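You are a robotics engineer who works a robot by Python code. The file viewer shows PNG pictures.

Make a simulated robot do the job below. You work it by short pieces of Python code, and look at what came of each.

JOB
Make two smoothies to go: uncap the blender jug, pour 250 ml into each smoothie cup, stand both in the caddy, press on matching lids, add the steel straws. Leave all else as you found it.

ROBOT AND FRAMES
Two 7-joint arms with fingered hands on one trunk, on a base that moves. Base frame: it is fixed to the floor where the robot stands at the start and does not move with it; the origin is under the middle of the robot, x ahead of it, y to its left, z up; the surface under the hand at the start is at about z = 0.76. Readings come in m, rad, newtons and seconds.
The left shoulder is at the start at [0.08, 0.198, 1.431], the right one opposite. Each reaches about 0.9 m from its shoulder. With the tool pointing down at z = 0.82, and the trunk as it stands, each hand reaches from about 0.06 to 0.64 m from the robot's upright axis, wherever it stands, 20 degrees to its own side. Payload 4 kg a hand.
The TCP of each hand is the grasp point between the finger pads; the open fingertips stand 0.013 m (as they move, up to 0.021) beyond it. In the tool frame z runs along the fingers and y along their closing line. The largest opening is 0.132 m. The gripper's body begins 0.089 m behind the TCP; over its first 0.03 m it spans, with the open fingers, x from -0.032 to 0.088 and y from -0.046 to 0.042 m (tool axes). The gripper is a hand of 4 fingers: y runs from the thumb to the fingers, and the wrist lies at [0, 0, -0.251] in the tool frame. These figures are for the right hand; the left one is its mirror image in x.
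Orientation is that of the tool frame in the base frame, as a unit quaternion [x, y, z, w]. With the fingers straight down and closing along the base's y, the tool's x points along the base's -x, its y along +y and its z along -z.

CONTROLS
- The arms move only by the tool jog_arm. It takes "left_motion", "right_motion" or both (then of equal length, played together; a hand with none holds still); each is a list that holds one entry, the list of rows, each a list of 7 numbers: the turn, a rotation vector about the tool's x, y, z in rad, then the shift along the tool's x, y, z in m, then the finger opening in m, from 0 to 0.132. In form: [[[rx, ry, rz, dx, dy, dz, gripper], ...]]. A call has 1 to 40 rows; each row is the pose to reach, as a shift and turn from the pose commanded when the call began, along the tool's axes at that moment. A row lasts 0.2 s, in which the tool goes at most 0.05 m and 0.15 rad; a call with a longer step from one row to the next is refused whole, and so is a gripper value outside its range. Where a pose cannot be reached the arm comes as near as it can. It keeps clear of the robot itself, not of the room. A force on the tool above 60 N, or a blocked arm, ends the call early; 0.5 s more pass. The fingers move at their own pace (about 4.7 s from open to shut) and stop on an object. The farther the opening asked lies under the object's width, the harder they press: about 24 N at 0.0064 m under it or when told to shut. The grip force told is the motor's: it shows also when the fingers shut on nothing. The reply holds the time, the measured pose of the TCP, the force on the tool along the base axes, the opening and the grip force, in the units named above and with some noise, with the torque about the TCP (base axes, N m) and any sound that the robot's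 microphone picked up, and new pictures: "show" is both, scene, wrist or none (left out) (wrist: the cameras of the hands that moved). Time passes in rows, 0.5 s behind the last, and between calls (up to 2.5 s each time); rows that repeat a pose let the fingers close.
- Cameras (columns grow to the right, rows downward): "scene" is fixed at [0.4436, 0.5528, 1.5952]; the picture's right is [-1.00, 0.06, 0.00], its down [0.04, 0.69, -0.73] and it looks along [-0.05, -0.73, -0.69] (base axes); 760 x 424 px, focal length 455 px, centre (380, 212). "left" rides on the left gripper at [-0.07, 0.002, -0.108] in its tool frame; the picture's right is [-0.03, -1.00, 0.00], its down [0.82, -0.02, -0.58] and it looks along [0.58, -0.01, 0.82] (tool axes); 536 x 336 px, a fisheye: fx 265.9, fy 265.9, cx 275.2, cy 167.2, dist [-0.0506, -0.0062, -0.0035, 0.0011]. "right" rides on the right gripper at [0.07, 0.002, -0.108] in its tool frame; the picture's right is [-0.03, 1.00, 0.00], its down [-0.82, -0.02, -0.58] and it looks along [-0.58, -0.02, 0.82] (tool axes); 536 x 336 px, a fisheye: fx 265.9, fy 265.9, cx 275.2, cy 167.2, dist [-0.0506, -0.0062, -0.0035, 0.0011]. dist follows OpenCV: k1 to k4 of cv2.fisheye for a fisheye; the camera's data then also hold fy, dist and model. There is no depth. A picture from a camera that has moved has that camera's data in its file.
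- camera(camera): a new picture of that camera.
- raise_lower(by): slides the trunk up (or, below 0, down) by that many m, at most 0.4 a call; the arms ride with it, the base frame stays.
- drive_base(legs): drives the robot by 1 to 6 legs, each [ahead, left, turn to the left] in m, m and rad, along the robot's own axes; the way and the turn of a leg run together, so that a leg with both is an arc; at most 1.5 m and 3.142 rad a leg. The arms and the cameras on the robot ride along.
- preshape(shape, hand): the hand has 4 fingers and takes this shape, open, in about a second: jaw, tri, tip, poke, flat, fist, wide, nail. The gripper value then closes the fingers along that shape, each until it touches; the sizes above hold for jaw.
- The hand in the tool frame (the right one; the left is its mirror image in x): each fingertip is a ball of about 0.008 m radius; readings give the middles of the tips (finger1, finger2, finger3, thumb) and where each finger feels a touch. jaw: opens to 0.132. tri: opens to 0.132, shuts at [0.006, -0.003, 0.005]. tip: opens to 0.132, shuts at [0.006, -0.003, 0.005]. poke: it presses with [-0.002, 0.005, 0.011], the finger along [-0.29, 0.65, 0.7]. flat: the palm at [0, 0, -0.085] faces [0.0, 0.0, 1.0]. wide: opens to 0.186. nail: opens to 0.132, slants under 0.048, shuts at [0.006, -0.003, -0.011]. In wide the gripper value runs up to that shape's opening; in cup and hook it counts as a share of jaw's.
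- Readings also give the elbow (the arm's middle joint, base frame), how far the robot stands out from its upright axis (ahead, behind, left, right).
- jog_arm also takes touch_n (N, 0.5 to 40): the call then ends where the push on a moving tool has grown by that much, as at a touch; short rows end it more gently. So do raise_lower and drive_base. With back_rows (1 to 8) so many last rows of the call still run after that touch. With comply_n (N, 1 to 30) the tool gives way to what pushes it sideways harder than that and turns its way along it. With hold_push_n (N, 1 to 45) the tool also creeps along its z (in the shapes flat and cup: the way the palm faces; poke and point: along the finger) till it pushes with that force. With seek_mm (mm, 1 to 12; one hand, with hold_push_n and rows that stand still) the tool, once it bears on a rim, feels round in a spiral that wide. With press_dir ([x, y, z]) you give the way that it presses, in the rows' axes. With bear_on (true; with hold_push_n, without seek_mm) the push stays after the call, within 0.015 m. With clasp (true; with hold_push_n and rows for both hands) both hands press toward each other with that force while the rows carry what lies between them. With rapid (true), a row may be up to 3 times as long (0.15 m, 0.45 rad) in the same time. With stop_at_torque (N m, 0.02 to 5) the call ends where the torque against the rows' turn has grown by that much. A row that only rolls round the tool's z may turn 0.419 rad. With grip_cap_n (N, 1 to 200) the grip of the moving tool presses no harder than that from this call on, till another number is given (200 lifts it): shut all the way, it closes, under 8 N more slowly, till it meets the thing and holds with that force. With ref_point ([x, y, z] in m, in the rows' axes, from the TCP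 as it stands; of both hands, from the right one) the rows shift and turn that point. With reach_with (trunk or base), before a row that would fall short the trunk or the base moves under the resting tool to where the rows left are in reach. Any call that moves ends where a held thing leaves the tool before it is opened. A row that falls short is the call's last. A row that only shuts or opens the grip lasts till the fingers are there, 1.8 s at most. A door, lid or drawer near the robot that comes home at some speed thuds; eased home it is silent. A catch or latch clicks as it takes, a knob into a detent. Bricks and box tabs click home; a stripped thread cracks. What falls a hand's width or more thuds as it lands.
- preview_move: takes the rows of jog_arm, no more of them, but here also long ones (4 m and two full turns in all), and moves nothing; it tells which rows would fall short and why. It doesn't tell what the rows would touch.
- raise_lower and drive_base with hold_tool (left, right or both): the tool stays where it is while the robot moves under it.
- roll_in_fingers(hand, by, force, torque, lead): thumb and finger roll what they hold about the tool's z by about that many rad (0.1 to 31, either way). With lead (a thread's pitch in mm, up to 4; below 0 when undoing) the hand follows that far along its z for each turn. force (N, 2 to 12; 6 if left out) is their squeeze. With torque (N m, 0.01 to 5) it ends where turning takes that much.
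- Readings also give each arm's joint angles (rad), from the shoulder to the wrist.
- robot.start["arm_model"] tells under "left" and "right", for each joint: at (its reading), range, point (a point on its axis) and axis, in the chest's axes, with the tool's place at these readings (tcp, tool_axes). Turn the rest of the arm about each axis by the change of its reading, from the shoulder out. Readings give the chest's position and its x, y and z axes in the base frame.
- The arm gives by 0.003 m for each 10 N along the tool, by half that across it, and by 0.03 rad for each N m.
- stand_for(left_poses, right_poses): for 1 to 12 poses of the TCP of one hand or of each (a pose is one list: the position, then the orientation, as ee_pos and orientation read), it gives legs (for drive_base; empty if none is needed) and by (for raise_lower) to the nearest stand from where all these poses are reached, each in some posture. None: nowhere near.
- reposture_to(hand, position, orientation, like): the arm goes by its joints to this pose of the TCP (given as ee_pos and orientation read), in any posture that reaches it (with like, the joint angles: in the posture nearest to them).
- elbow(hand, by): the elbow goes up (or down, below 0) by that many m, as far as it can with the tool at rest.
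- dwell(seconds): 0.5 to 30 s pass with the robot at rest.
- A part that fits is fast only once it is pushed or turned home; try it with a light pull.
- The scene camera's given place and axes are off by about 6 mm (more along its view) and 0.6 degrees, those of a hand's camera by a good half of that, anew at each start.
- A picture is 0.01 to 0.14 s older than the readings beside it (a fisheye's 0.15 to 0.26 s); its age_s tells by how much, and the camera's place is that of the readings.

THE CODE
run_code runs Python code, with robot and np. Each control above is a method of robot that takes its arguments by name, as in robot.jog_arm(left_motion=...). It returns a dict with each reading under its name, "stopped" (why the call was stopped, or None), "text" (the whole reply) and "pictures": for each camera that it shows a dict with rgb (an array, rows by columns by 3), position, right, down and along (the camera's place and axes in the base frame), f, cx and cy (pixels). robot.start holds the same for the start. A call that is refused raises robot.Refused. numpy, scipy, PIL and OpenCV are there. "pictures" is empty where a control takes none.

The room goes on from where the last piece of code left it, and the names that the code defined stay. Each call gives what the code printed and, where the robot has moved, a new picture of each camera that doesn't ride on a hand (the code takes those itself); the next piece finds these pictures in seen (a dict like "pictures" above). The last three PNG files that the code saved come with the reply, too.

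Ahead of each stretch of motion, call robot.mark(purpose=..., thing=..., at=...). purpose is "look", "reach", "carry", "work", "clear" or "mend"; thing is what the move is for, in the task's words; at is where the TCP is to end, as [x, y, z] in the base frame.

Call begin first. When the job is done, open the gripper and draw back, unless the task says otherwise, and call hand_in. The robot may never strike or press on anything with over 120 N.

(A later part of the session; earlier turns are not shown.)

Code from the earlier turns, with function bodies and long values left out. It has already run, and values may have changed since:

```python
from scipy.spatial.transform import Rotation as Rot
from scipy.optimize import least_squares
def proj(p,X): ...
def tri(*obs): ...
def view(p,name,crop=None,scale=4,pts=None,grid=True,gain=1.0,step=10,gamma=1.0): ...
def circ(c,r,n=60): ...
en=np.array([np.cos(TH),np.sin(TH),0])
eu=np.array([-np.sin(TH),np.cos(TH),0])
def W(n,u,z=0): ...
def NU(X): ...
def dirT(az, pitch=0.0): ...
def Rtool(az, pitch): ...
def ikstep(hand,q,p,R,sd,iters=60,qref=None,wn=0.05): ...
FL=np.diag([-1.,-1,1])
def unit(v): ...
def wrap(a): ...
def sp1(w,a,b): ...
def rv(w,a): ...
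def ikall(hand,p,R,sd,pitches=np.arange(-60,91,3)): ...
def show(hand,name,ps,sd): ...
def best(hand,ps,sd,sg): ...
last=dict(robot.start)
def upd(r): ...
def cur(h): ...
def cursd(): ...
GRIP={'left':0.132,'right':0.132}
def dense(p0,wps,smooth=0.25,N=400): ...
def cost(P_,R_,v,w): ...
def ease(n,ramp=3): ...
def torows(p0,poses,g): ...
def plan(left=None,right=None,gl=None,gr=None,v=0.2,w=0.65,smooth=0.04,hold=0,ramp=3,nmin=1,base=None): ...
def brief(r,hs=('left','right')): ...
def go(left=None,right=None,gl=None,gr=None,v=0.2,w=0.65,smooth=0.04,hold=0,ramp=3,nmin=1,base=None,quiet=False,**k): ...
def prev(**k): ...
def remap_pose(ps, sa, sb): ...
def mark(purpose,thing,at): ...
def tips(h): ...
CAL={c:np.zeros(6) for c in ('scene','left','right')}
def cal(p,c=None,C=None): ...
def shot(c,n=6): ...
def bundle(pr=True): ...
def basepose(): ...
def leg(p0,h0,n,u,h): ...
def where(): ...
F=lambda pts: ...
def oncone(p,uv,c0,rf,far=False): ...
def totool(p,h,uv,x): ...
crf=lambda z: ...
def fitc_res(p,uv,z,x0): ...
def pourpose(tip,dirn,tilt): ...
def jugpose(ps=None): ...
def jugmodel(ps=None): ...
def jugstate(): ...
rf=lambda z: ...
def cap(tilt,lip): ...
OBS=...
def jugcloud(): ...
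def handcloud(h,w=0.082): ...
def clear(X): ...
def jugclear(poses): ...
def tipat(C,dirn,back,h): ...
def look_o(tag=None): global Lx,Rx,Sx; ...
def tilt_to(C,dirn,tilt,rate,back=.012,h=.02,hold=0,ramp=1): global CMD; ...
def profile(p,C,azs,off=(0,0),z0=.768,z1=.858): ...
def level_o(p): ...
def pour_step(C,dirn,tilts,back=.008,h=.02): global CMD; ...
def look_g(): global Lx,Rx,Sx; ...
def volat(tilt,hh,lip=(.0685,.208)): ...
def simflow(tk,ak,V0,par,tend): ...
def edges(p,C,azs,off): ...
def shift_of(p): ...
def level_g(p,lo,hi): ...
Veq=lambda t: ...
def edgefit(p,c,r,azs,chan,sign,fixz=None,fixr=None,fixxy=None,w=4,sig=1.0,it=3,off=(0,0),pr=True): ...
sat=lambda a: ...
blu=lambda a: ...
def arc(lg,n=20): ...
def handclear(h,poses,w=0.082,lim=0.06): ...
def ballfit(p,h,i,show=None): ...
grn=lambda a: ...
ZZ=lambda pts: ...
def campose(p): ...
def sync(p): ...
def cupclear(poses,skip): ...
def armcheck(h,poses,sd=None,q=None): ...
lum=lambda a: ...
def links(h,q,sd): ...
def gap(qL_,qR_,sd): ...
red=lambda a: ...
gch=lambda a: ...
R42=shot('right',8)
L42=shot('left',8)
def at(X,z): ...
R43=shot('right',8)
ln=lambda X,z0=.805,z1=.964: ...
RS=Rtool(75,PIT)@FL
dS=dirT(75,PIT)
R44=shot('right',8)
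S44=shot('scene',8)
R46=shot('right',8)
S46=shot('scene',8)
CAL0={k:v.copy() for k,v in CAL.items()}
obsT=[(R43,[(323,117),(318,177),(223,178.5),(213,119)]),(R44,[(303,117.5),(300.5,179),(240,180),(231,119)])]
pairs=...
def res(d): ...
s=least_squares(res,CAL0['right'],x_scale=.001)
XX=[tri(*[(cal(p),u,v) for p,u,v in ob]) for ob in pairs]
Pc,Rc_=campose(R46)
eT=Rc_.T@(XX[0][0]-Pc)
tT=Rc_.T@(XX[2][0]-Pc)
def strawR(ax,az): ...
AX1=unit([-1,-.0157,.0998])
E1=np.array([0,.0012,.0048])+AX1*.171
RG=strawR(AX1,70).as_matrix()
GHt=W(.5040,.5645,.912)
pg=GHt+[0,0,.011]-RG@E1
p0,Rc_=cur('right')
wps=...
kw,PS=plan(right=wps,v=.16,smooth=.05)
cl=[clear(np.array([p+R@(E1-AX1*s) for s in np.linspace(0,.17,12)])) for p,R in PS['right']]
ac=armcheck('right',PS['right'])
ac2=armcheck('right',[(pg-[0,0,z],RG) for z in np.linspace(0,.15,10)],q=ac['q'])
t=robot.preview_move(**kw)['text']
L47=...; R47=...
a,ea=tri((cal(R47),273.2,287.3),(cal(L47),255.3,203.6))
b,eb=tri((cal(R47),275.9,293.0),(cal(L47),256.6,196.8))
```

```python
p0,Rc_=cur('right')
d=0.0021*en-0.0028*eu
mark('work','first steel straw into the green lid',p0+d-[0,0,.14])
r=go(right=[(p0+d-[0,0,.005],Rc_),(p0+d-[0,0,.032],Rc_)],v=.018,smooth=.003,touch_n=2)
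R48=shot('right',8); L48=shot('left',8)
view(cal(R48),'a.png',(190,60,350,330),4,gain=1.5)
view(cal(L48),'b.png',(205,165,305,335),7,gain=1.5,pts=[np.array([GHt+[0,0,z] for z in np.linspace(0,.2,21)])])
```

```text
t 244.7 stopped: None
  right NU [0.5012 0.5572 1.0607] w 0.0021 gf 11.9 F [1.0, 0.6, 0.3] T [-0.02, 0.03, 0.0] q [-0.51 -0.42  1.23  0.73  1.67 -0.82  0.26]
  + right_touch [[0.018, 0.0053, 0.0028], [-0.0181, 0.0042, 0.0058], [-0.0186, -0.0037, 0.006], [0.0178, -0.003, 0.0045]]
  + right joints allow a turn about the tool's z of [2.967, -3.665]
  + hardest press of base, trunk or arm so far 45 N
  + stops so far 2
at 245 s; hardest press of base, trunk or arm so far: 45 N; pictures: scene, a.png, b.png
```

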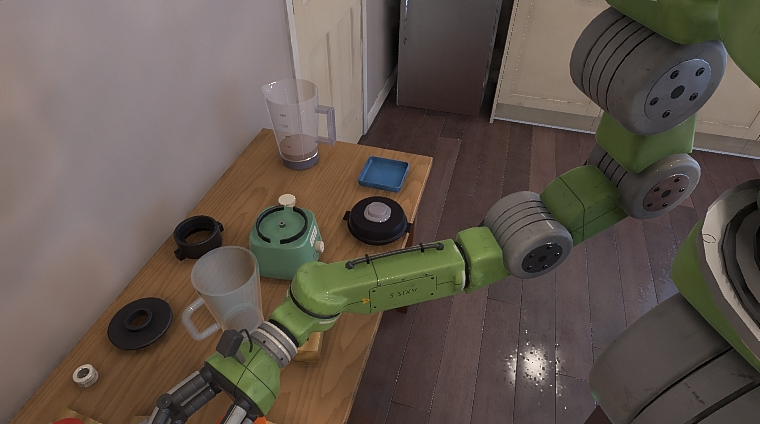

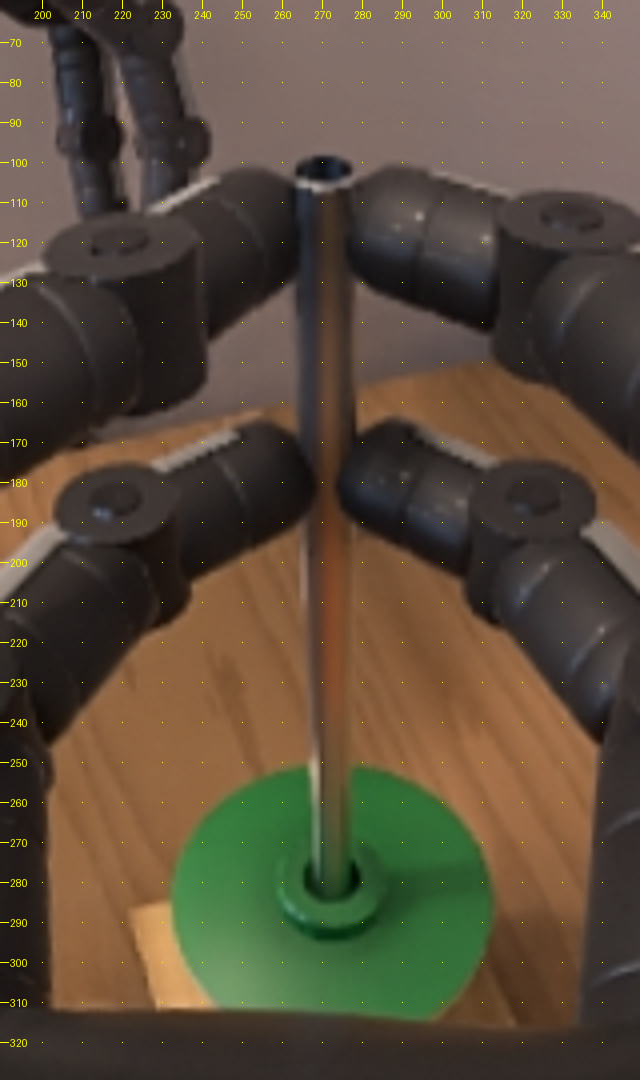

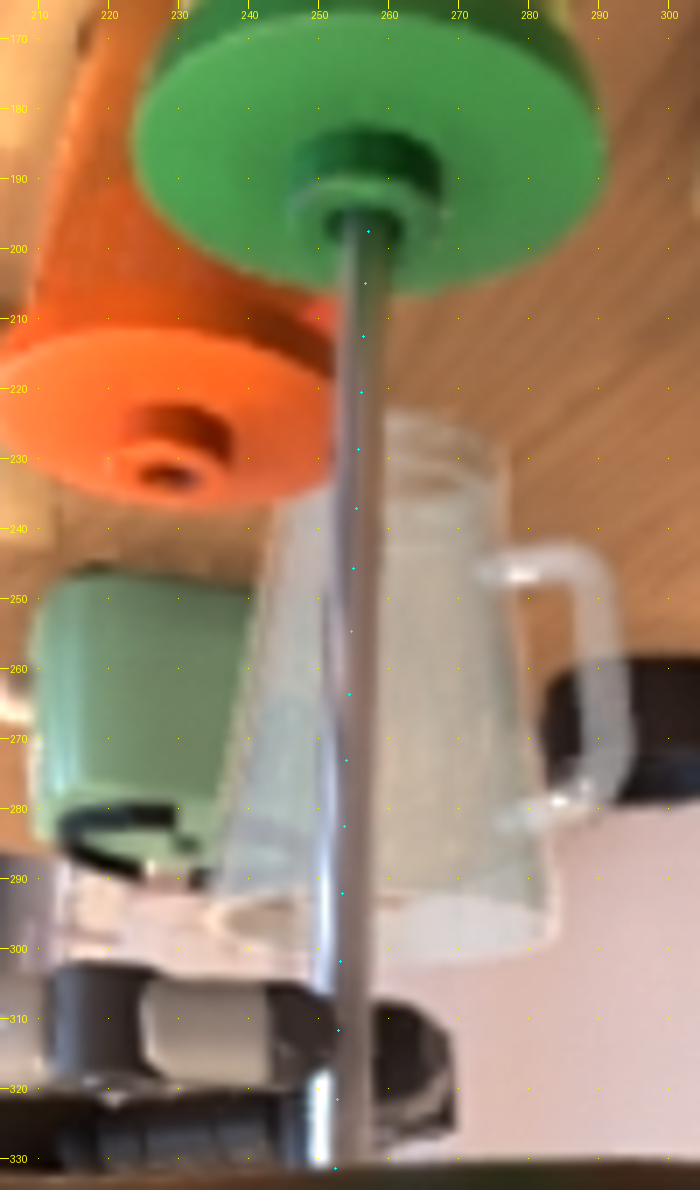

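```python
p0,Rc_=cur('right')
p1=at(p0-0.0006*en+0.0008*eu,.972)
r=go(right=[(p1,Rc_)],v=.06,hold=2)
R49=shot('right',8); L49=shot('left',8); S49=shot('scene',6)
view(cal(R49),'a.png',(190,60,350,330),4,gain=1.5)
view(cal(L49),'b.png',(130,100,330,335),5,gain=1.4)
```

```text
t 247.5 stopped: None
  right NU [0.5018 0.5593 0.9735] w 0.0016 gf 12.1 F [0.0, 0.1, -0.6] T [-0.08, 0.03, 0.01] q [-0.52 -0.23  0.89  0.68  1.9  -0.82 -0.04]
  + left_mean force [0.0, -0.1, -0.07]
  + right_mean force [-0.62, -0.59, 0.12]
  + right_touch [[0.019, 0.0049, 0.0043], [-0.018, 0.0037, 0.0068], [-0.0174, -0.0033, 0.0051], [0.0177, -0.0027, 0.0036]]
  + right joints allow a turn about the tool's z of [3.316, -3.142]
  + hardest press of base, trunk or arm so far 45 N
  + stops so far 2
at 247 s; hardest press of base, trunk or arm so far: 45 N; pictures: scene, a.png, b.png
```

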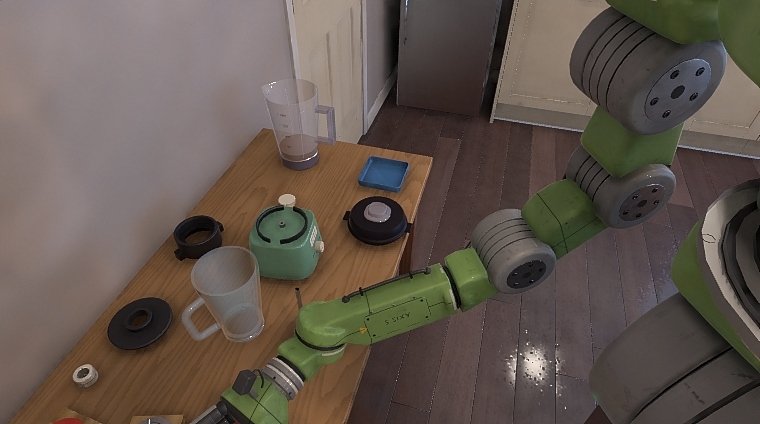

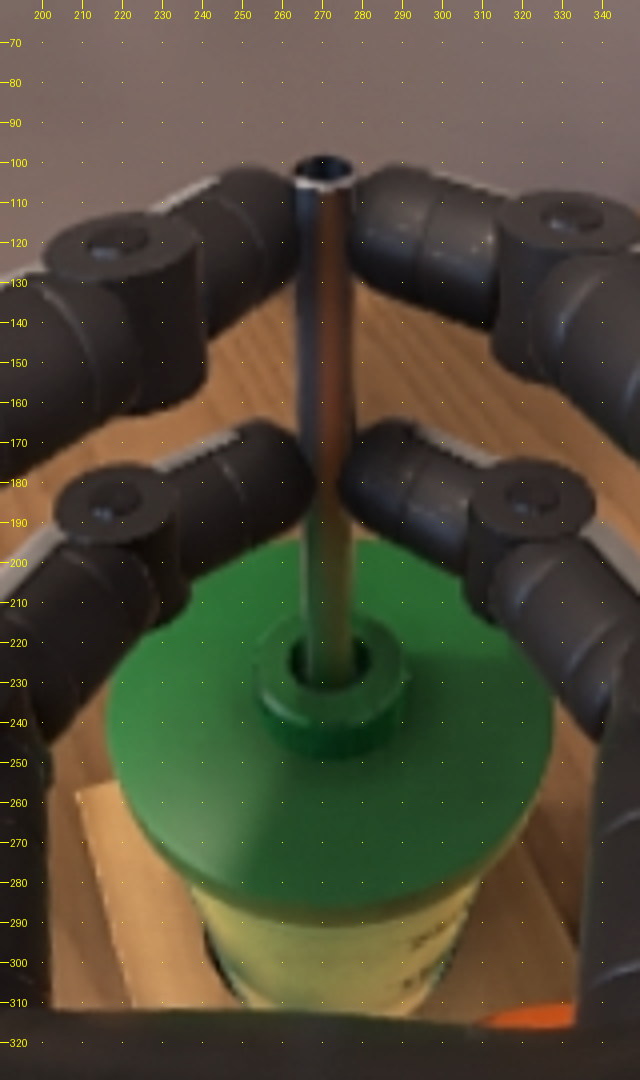

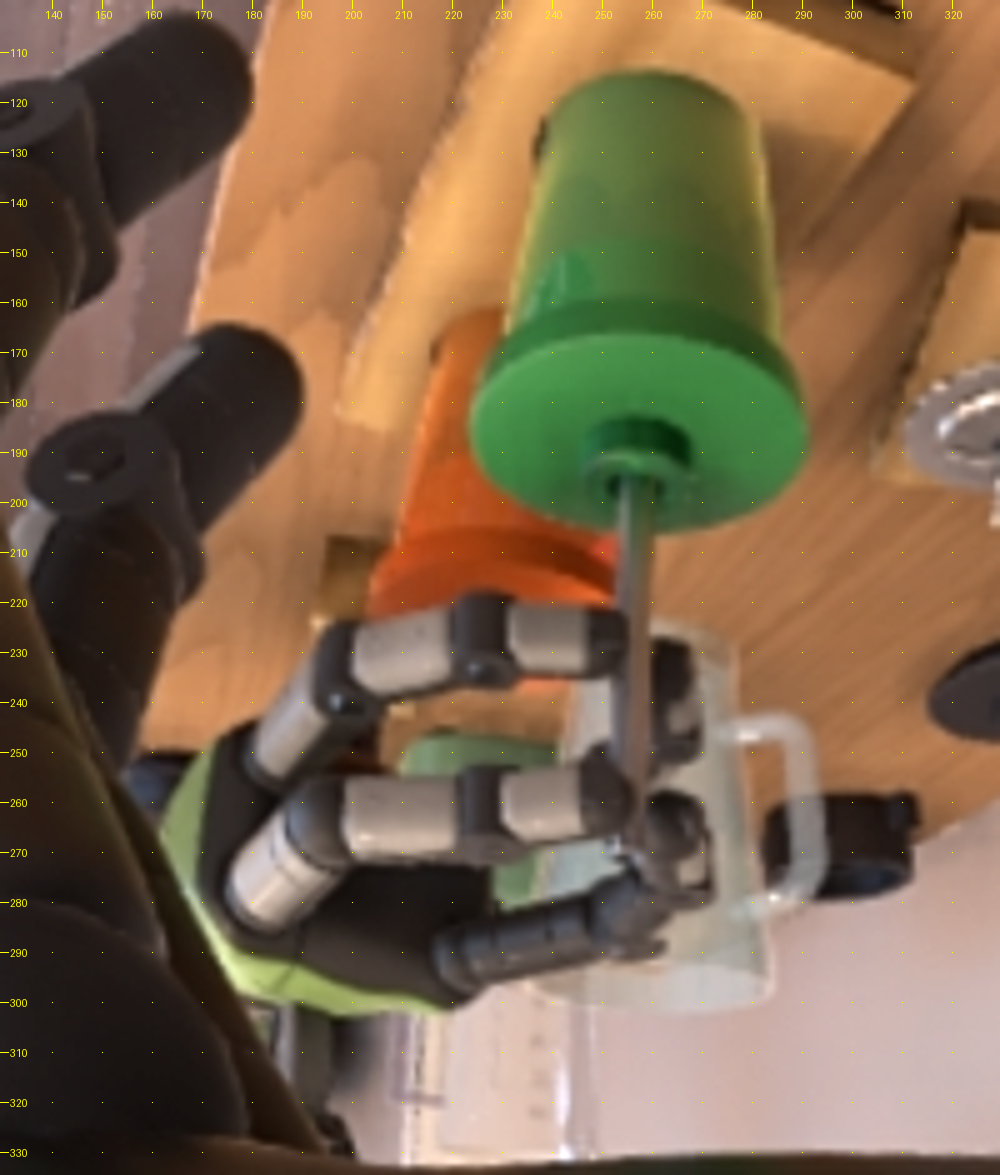

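```python
p0,Rc_=cur('right')
r=go(right=[(at(p0-.0004*en-.0004*eu,.9445),Rc_)],v=.02,touch_n=2)
R50=shot('right',6); L50=shot('left',6)
view(cal(R50),'a.png',(190,60,350,330),4,gain=1.5)
view(cal(L50),'b.png',(130,100,330,335),5,gain=1.4)
```

```text
t 250.2 stopped: stopped in row 11 (right hand): the force on the tool changed by as much as was asked; the commanded pose now lies on the row's line, as far along as the tool got
  right NU [0.5009 0.559  0.9478] w 0.0014 gf 12.2 F [-0.4, -0.6, 0.9] T [-0.07, -0.03, 0.01] q [-0.52 -0.17  0.78  0.66  1.97 -0.83 -0.13]
  + right_touch [[0.0172, 0.0045, 0.0033], [-0.0184, 0.0035, 0.0075], [-0.0174, -0.0028, 0.006], [0.0175, -0.0035, 0.004]]
  + right joints allow a turn about the tool's z of [3.316, -2.967]
  + hardest press of base, trunk or arm so far 45 N
  + stops so far 2
  + stopped in row 11 (right hand) the force on the tool changed by as much as was asked; the commanded pose now lies on the row's line, as far along as the tool got
at 250 s; hardest press of base, trunk or arm so far: 45 N; pictures: scene, a.png, b.png
```

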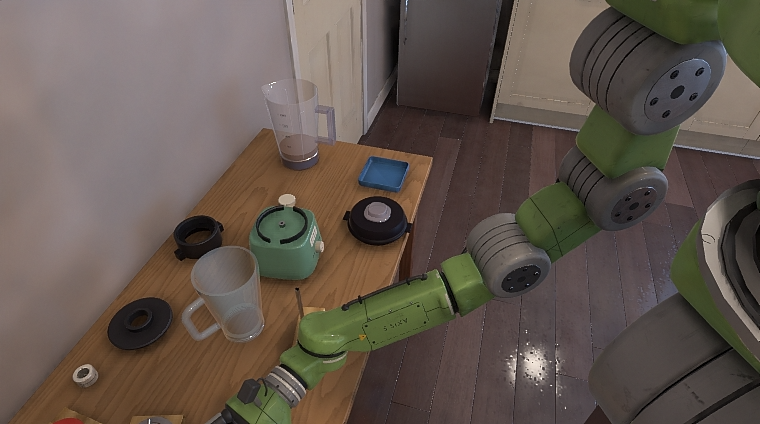

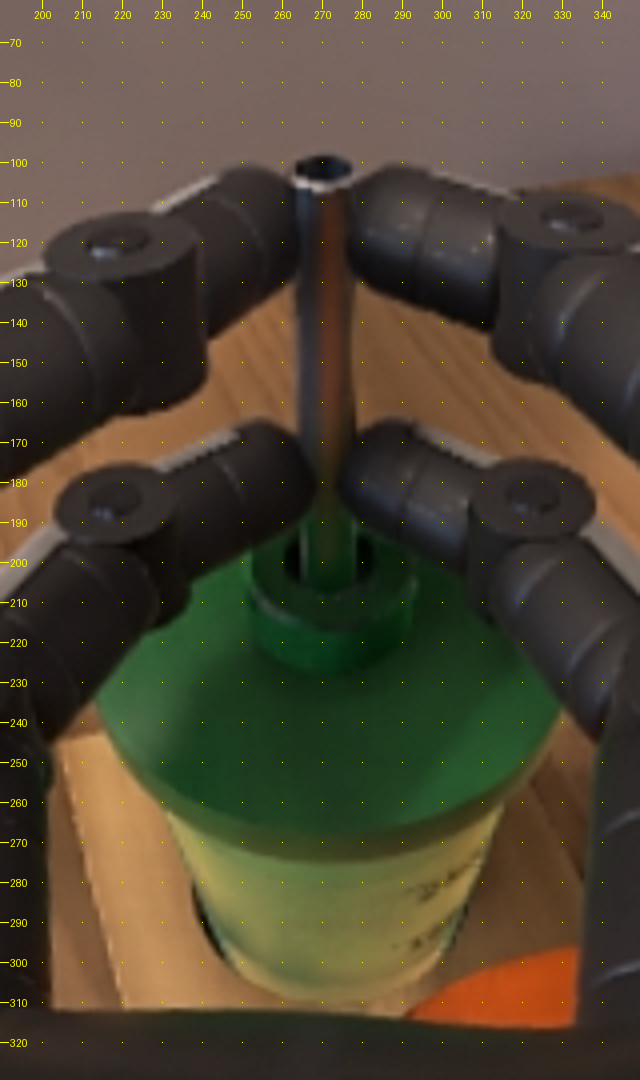

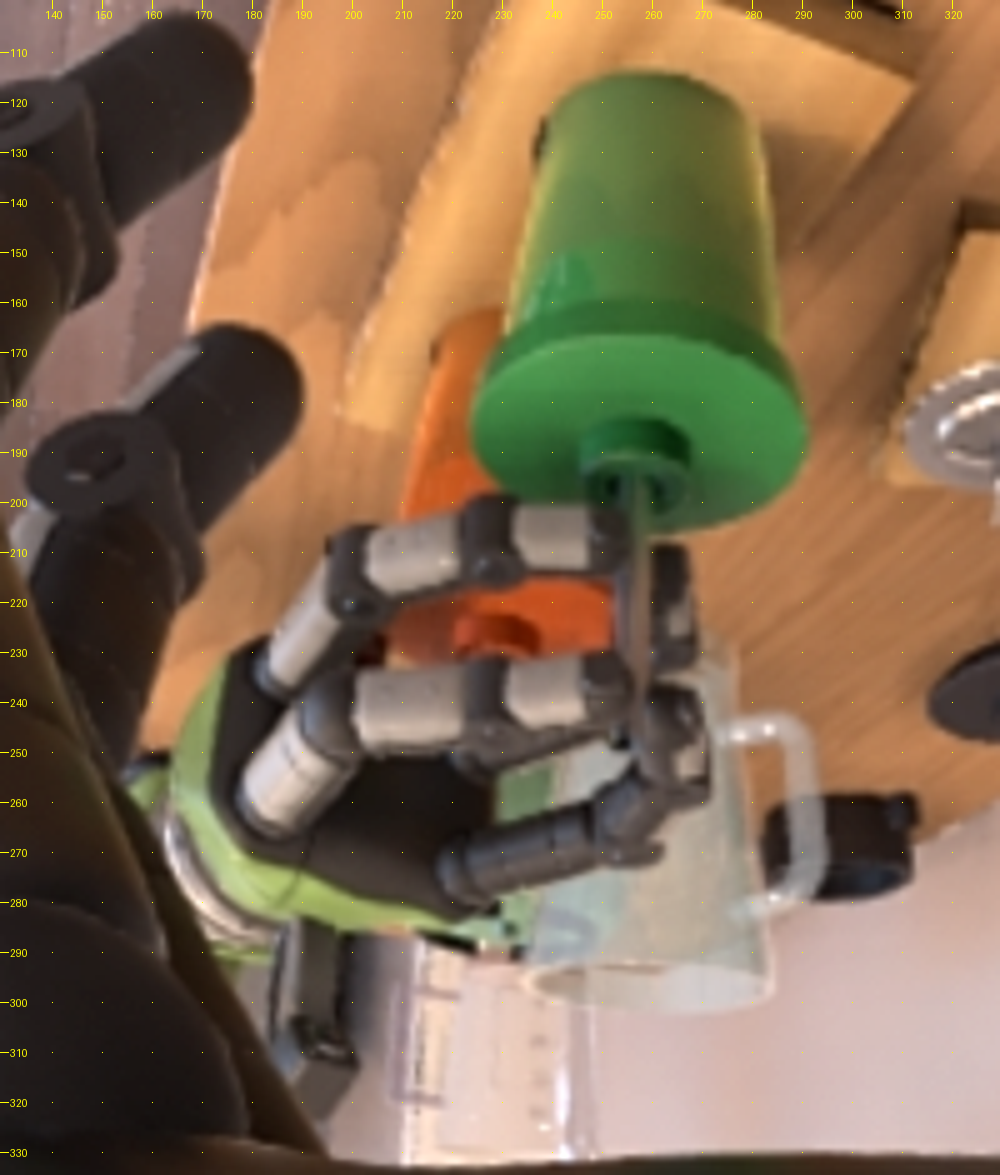

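```python
p0,Rc_=cur('right'); sd=cursd()
s2=W(.4993,.2350,.9645)
g2=at(s2,.9378)-.0048*dS
pre2=g2-.035*dS+[0,0,.004]
RM=Rtool(76,8)@FL
wps=[(p0-.03*dirT(70)+[0,0,.025],Rc_),(W(.50,.48,1.035),RM),(W(.51,.33,1.045),RM),(W(.495,.205,1.025),RM),(pre2-.006*dS+[0,0,.03],RS),(pre2,RS)]
kw,PS=plan(right=wps,gr=.028,v=.2,smooth=.04)
print(len(PS['right']),armcheck('right',PS['right']),handclear('right',PS['right'],.035))
# dense check incl. under-block, fingers and forearm
extra=np.array([[x,y,z] for x in (-.056,) for y in (-.012,0,.012) for z in (-.1,-.118,-.135)]+[[-.03,y,z] for y in np.linspace(-.06,.06,13) for z in np.linspace(-.12,.013,12) if abs(y)>.013 or z<-.08])
q=np.array(last['right_joint angles']); m={}; mf=9
for p,R in PS['right']:
    for k in range(2): q,_,_=ikstep('right',q,p,R,sd)
    c=clear(p+extra@R.T)
    for k in c: m[k]=min(m.get(k,9),c[k])
    a,ra=links('right',q,sd); mf=min(mf,min(clear(a[i:i+1])['straw2']-ra[i] for i in range(len(a)) if np.linalg.norm(a[i]-p)>.15))
print({k:round(v,3) for k,v in m.items() if v<.06},mf)
print(robot.preview_move(**kw)['text'])
```

```text
15 {'j3x': -0.001, 'elbx': 0.136, 'q2': -0.5, 'elbz': 1.1, 'err': 0.0, 'q': array([ 0.49, -0.15,  0.87,  0.47,  2.19, -2.18,  0.36])} {'ocup': 0.031, 'gcup': 0.025, 'straw2': 0.04, 'gboss': 0.026, 'oboss': 0.025}
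{'ocup': np.float64(0.007), 'gcup': np.float64(0.022), 'straw2': np.float64(0.03), 'blender': np.float64(0.052), 'jar': np.float64(0.045), 'gboss': np.float64(0.014), 'oboss': np.float64(0.018)} 0.01813633890959783
every row is in reach
right fingertips at the last pose, as now bent (base frame): [[0.537, 0.023, 0.961], [0.535, 0.022, 0.925], [0.521, 0.032, 0.925], [0.523, 0.034, 0.962]]
at 250 s; hardest press of base, trunk or arm so far: 45 N; pictures: scene
```

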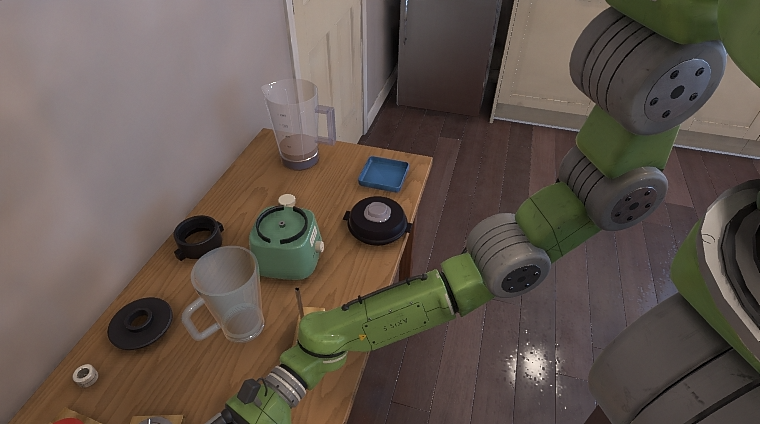

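```python
def densecheck(poses):
    q=np.array(last['right_joint angles']); m={}; mf=9
    for p,R in poses:
        for k in range(2): q,_,_=ikstep('right',q,p,R,sd)
        c=clear(p+extra@R.T)
        for k in c: m[k]=min(m.get(k,9),c[k])
        a,ra=links('right',q,sd)
        if 'straw2' in OBS: mf=min(mf,min(clear(a[i:i+1])['straw2']-ra[i] for i in range(len(a)) if np.linalg.norm(a[i]-p)>.15))
    return {k:round(float(v),3) for k,v in m.items() if v<.06},mf
RM=Rtool(76,9)@FL
wps=[(p0-.014*dirT(70)+[0,0,.06],Rtool(70,8)@FL),(W(.512,.49,1.045),RM),(W(.515,.33,1.05),RM),(W(.495,.205,1.03),RM),(pre2-.008*dS+[0,0,.03],RS),(pre2,RS)]
kw,PS=plan(right=wps,gr=.028,v=.2,smooth=.04)
ac=armcheck('right',PS['right']); dc=densecheck(PS['right']); print(len(PS['right']),ac,dc)
t=robot.preview_move(**kw)['text']; print(t)
if t.startswith('every') and ac['j3x']>-.008 and dc[1]>.03:
    mark('clear','first steel straw',wps[0][0])
    r=upd(robot.jog_arm(right_motion=[[[0,0,0,0,0,0,.028]]])); GRIP['right']=.028; brief(r,['right'])
    if last['right_width']>.024:
        mark('reach','second steel straw',g2)
        r=go(right=wps,gr=.028,v=.2,smooth=.04)
        R51=shot('right',8); S51=shot('scene',8); L51=shot('left',6)
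        T_=tips('right')
        view(cal(R51),'a.png',(170,0,370,330),4,gain=1.4,pts=[ln(s2),T_])
        view(cal(S51),'b.png',(260,240,360,365),8,pts=[T_,ln(s2)],gain=1.5)
        view(cal(L51),'c.png',(130,100,330,335),4,gain=1.4)
```

```text
16 {'j3x': -0.0, 'elbx': 0.143, 'q2': -0.49, 'elbz': 1.1, 'err': 0.0, 'q': array([ 0.49, -0.16,  0.9 ,  0.43,  2.18, -2.18,  0.35])} ({'ocup': 0.01, 'gcup': 0.025, 'straw2': 0.03, 'blender': 0.052, 'jar': 0.045, 'gboss': 0.016, 'oboss': 0.015}, np.float64(0.027960657222856317))
every row is in reach
right fingertips at the last pose, as now bent (base frame): [[0.537, 0.023, 0.961], [0.535, 0.022, 0.925], [0.521, 0.032, 0.925], [0.523, 0.034, 0.962]]
at 250 s; hardest press of base, trunk or arm so far: 45 N; pictures: scene
```

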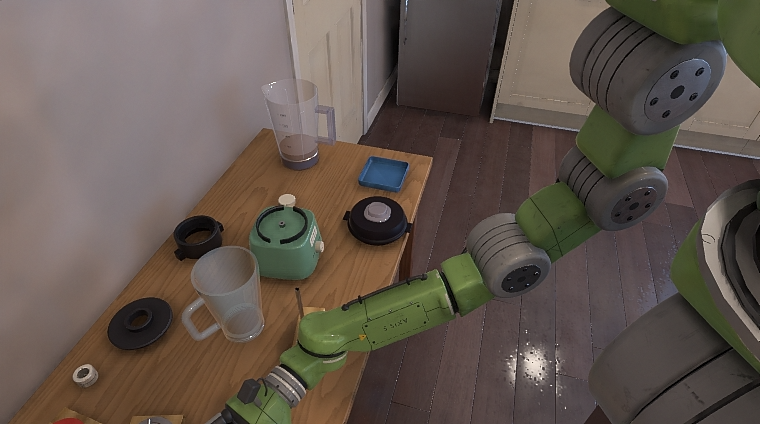

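```python
mark('clear','first steel straw',wps[0][0])
r=upd(robot.jog_arm(right_motion=[[[0,0,0,0,0,0,.028]]])); GRIP['right']=.028; brief(r,['right'])
if last['right_width']>.022:
    mark('reach','second steel straw',g2)
    r=go(right=wps,gr=.028,v=.2,smooth=.04)
    R51=shot('right',8); S51=shot('scene',8); L51=shot('left',6)
    T_=tips('right')
    view(cal(R51),'a.png',(170,0,370,330),4,gain=1.4,pts=[ln(s2),T_])
    view(cal(S51),'b.png',(260,240,360,365),8,pts=[T_,ln(s2)],gain=1.5)
    view(cal(L51),'c.png',(130,100,330,335),4,gain=1.4)
```

```text
t 251.5 stopped: None
  right NU [0.5007 0.5594 0.9479] w 0.0263 gf 0.0 F [0.0, 0.3, 0.8] T [0.0, -0.03, -0.01] q [-0.52 -0.17  0.78  0.66  1.97 -0.83 -0.13]
  + left_mean force [-0.02, -0.1, 0.18]
  + right_mean force [0.0, -0.1, 0.22]
  + right joints allow a turn about the tool's z of [3.316, -2.967]
  + hardest press of base, trunk or arm so far 45 N
  + stops so far 2
t 255.5 stopped: None
  right NU [0.4891 0.1953 0.942 ] w 0.0264 gf 0.0 F [0.5, 0.3, -0.6] T [0.01, -0.02, 0.0] q [ 0.5  -0.14  0.85  0.46  2.18 -2.17  0.34]
  + right joints allow a turn about the tool's z of [2.793, -3.491]
  + hardest press of base, trunk or arm so far 45 N
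  + stops so far 2
at 256 s; hardest press of base, trunk or arm so far: 45 N; pictures: scene, a.png, b.png, c.png
```

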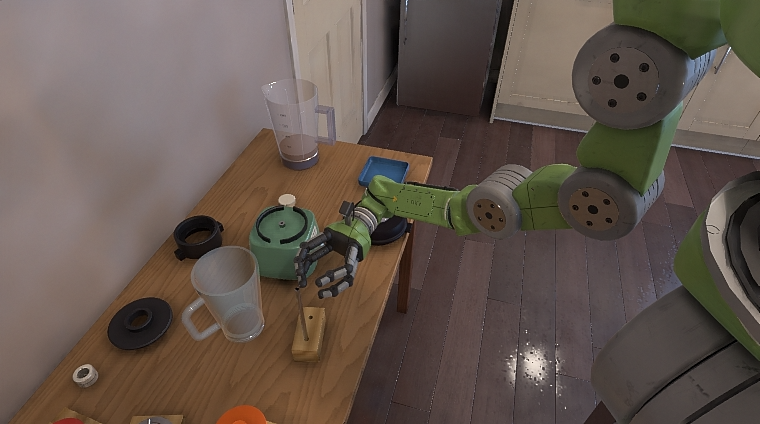

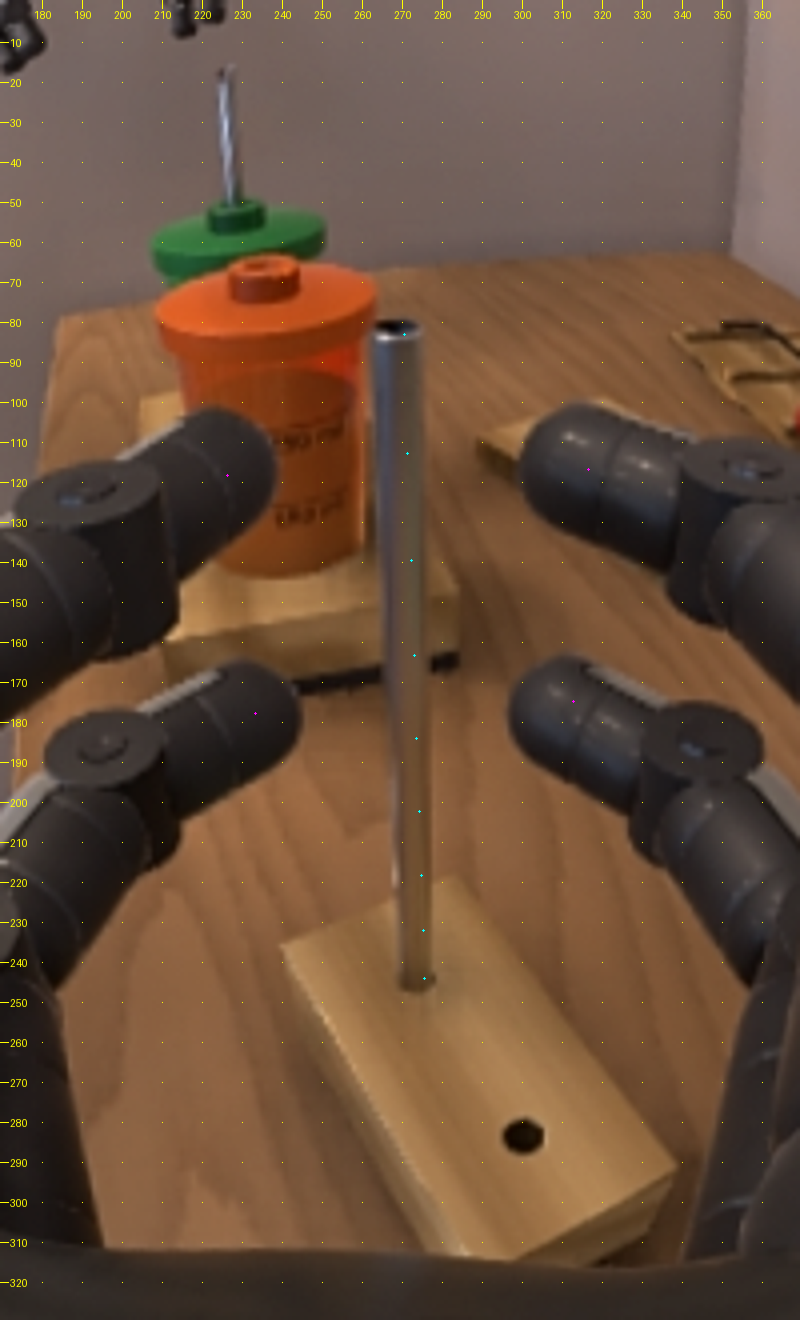

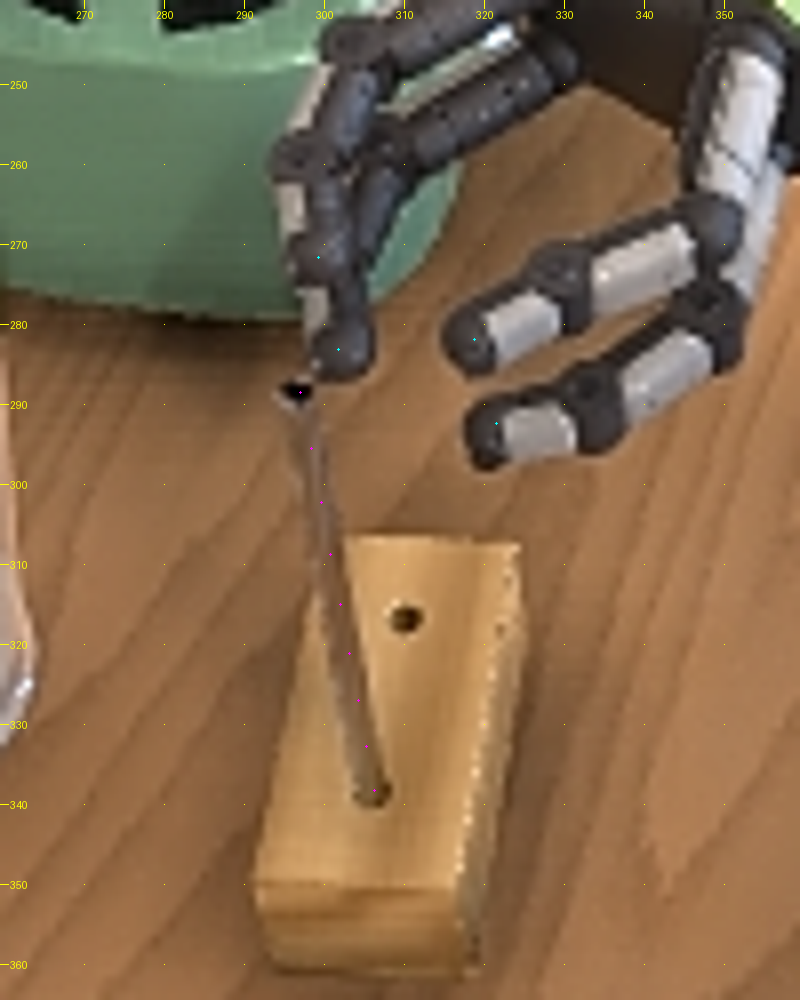

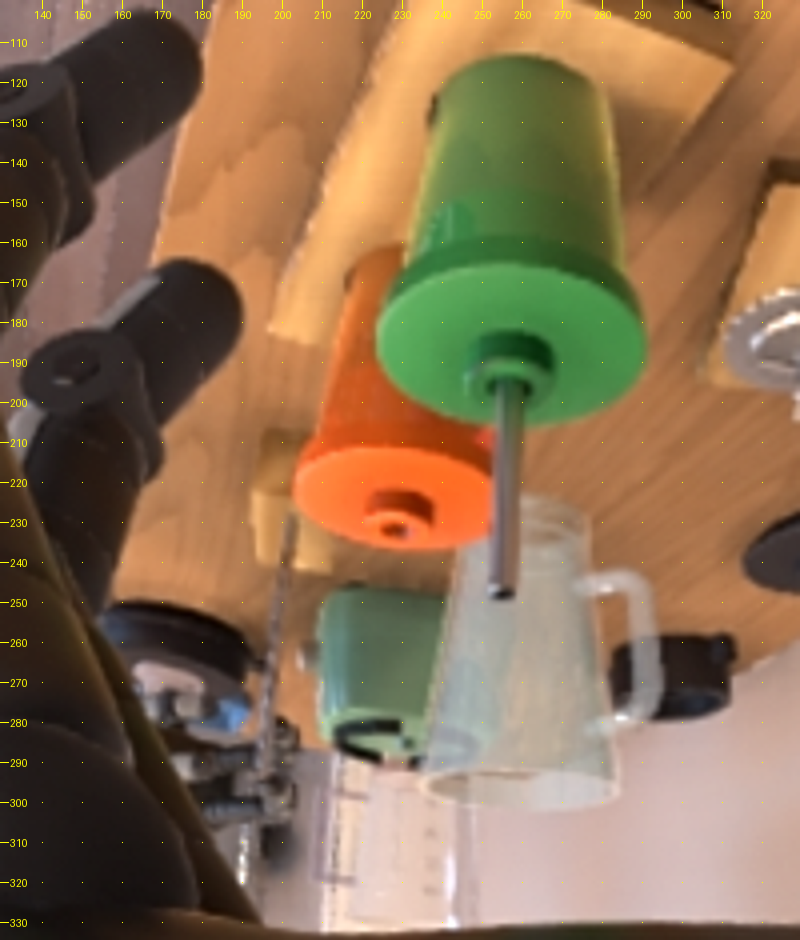

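```python
mark('reach','second steel straw',g2)
kw,PS=plan(right=[(g2+.0003*dS,RS)],gr=lambda s:.028+(.018-.028)*s,v=.06,hold=1)
rows=kw['right_motion'][0]; rows+= [list(rows[-1][:6])+[0]]*2
r=upd(robot.jog_arm(right_motion=[rows],grip_cap_n=12)); GRIP['right']=0; brief(r,['right']); print(last['right_fingertips'])
R52=shot('right',8); S52=shot('scene',8)
view(cal(R52),'a.png',(190,40,350,330),4,gain=1.4)
view(cal(S52),'b.png',(260,240,360,365),8,pts=[tips('right'),ln(s2)],gain=1.5)
```

```text
t 258.6 stopped: None
  right NU [0.498  0.2308 0.9392] w 0.0029 gf 12.2 F [-0.4, -1.0, 0.4] T [-0.09, -0.02, -0.01] q [ 0.4  -0.16  0.84  0.5   2.15 -2.05  0.28]
  + left_mean force [0.1, 0.13, -0.04]
  + right_mean force [-0.01, -0.25, -0.03]
  + right_touch [[0.018, 0.0045, 0.0042], [-0.0176, 0.0037, 0.0061], [-0.0177, -0.0043, 0.0057], [0.0179, -0.004, 0.0045]]
  + right joints allow a turn about the tool's z of [2.793, -3.491]
  + hardest press of base, trunk or arm so far 45 N
  + stops so far 2
[[0.0181, 0.009, 0.0055], [-0.0172, 0.0091, 0.0045], [-0.0188, -0.0097, 0.0051], [0.0191, -0.0086, 0.005]]
at 259 s; hardest press of base, trunk or arm so far: 45 N; pictures: scene, a.png, b.png
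```

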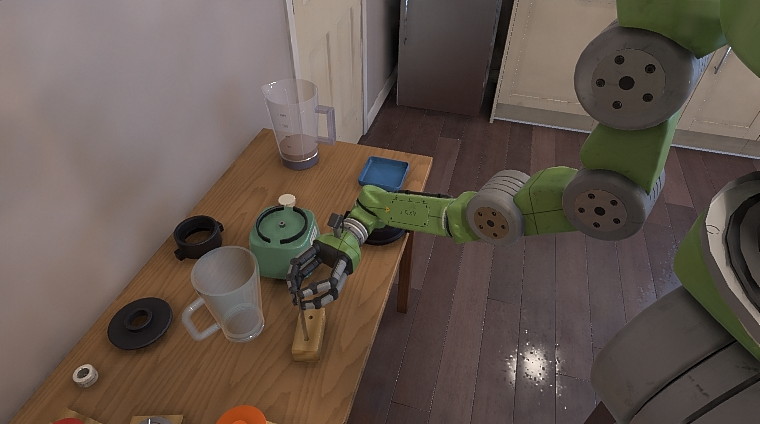

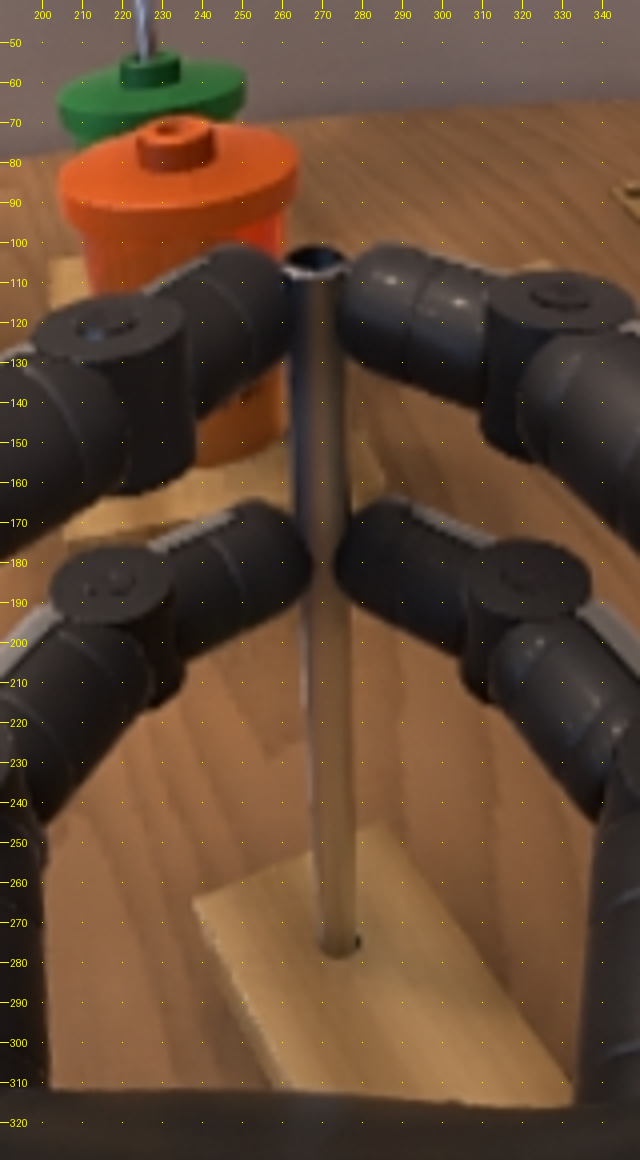

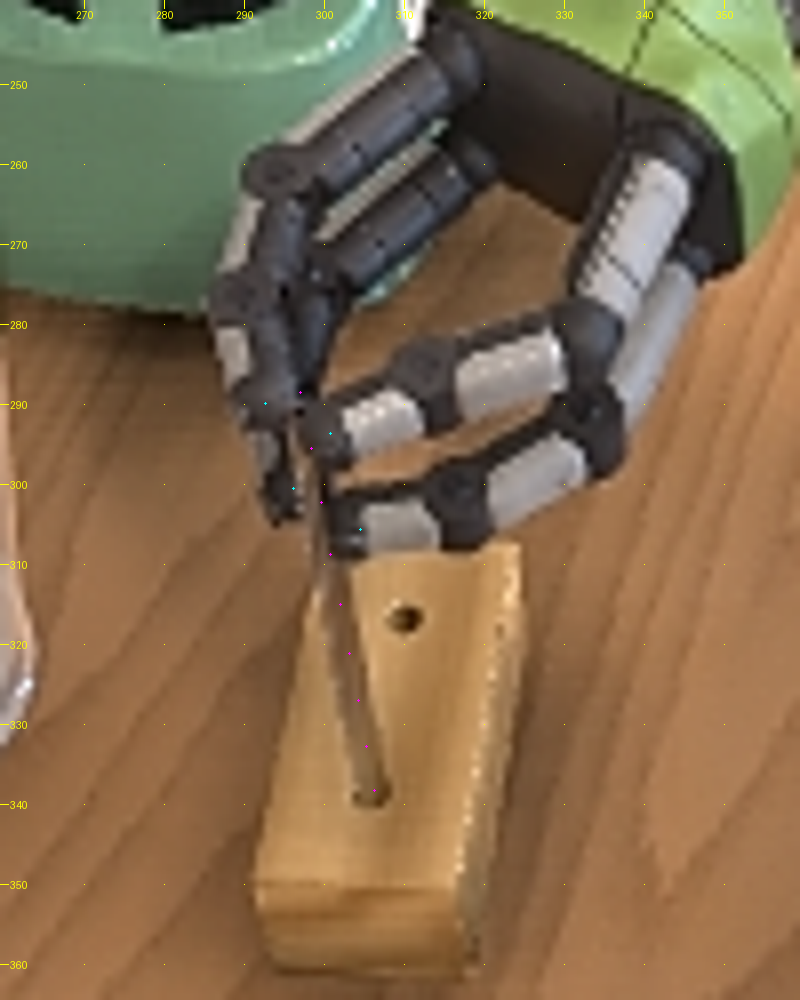

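```python
OBS.pop('straw2',None); OBS['gstraw']=(at(GHt,.976),.004)
AX2=unit([-1,-.010,.095]); E2=np.array([0,.0001,.0050])+AX2*.1725
RO3=strawR(AX2,83).as_matrix(); OHt=W(.5035,.4590,.912)
po=OHt+[0,0,.011]-RO3@E2+.001*en
p0,Rc_=cur('right'); sd=cursd()
wps=[(p0+[0,0,.075],Rc_),(W(.51,.33,1.105),RO3),(po+[0,0,.014]-.02*eu,RO3),(po,RO3)]
kw,PS=plan(right=wps,v=.12,smooth=.025,ramp=5)
ac=armcheck('right',PS['right']); print(len(PS['right']),ac,densecheck(PS['right']))
print([NU(p+R@E2).round(4) for p,R in PS['right'][:8]])
dn=[(po-[0,0,z],RO3) for z in np.linspace(0,.15,10)]; print(armcheck('right',dn,q=ac['q']),handclear('right',dn,.06))
t=robot.preview_move(**kw)['text']; print(t)
if t.startswith('every') and ac['j3x']>-.006:
    mark('carry','second steel straw to the orange cup',po)
    r=go(right=wps,v=.12,smooth=.025,ramp=5)
    R53=shot('right',8); L53=shot('left',8); S53=shot('scene',8)
    P_,R_=cur('right'); e=P_+R_@E2
    view(cal(R53),'a.png',(250,268,300,318),18,gain=1.5,step=5,pts=[circ(OHt,.0068,24),circ(e,.004,16)])
    view(cal(L53),'b.png',(205,215,255,275),16,gain=1.2,step=5,pts=[circ(OHt,.0068,24),circ(e,.004,16),np.array([OHt+[0,0,z] for z in np.linspace(0,.2,21)])])
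    view(cal(S53),'c.png',(180,300,300,424),8,gain=1.3,pts=[circ(OHt,.0068,24),circ(e,.004,16)])
```

```text
19 {'j3x': 0.011, 'elbx': 0.155, 'q2': -0.42, 'elbz': 1.11, 'err': 0.0, 'q': array([-0.18, -0.38,  1.22,  0.78,  1.89, -1.51,  0.51])} ({'blender': 0.058, 'jar': 0.034}, 9)
[array([0.4991, 0.2401, 0.7704]), array([0.4991, 0.2401, 0.7784]), array([0.4991, 0.2401, 0.7903]), array([0.4991, 0.2401, 0.8062]), array([0.4991, 0.2402, 0.8262]), array([0.5   , 0.2477, 0.8481]), array([0.502 , 0.2642, 0.8644]), array([0.504 , 0.281 , 0.8805])]
{'j3x': 0.018, 'elbx': 0.164, 'q2': -0.38, 'elbz': 1.11, 'err': 0.0, 'q': array([-0.18, -0.1 ,  0.79,  0.53,  2.02, -1.48,  0.08])} {'ocup': 0.025, 'oboss': 0.047}
every row is in reach
right fingertips at the last pose, as now bent (base frame): [[0.637, 0.264, 1.114], [0.636, 0.261, 1.078], [0.62, 0.269, 1.078], [0.621, 0.272, 1.115]]
t 262.8 stopped: None
  right NU [0.5039 0.4544 1.0958] w 0.0029 gf 12.5 F [-0.2, -0.3, 0.0] T [0.03, 0.0, 0.0] q [-0.18 -0.38  1.2   0.82  1.89 -1.5   0.52]
  + right_touch [[0.0182, 0.004, 0.0039], [-0.0176, 0.0035, 0.0057], [-0.0175, -0.0042, 0.0063], [0.0175, -0.0032, 0.004]]
  + right joints allow a turn about the tool's z of [2.618, -3.665]
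  + hardest press of base, trunk or arm so far 45 N
  + stops so far 2
at 263 s; hardest press of base, trunk or arm so far: 45 N; pictures: scene, a.png, b.png, c.png
```

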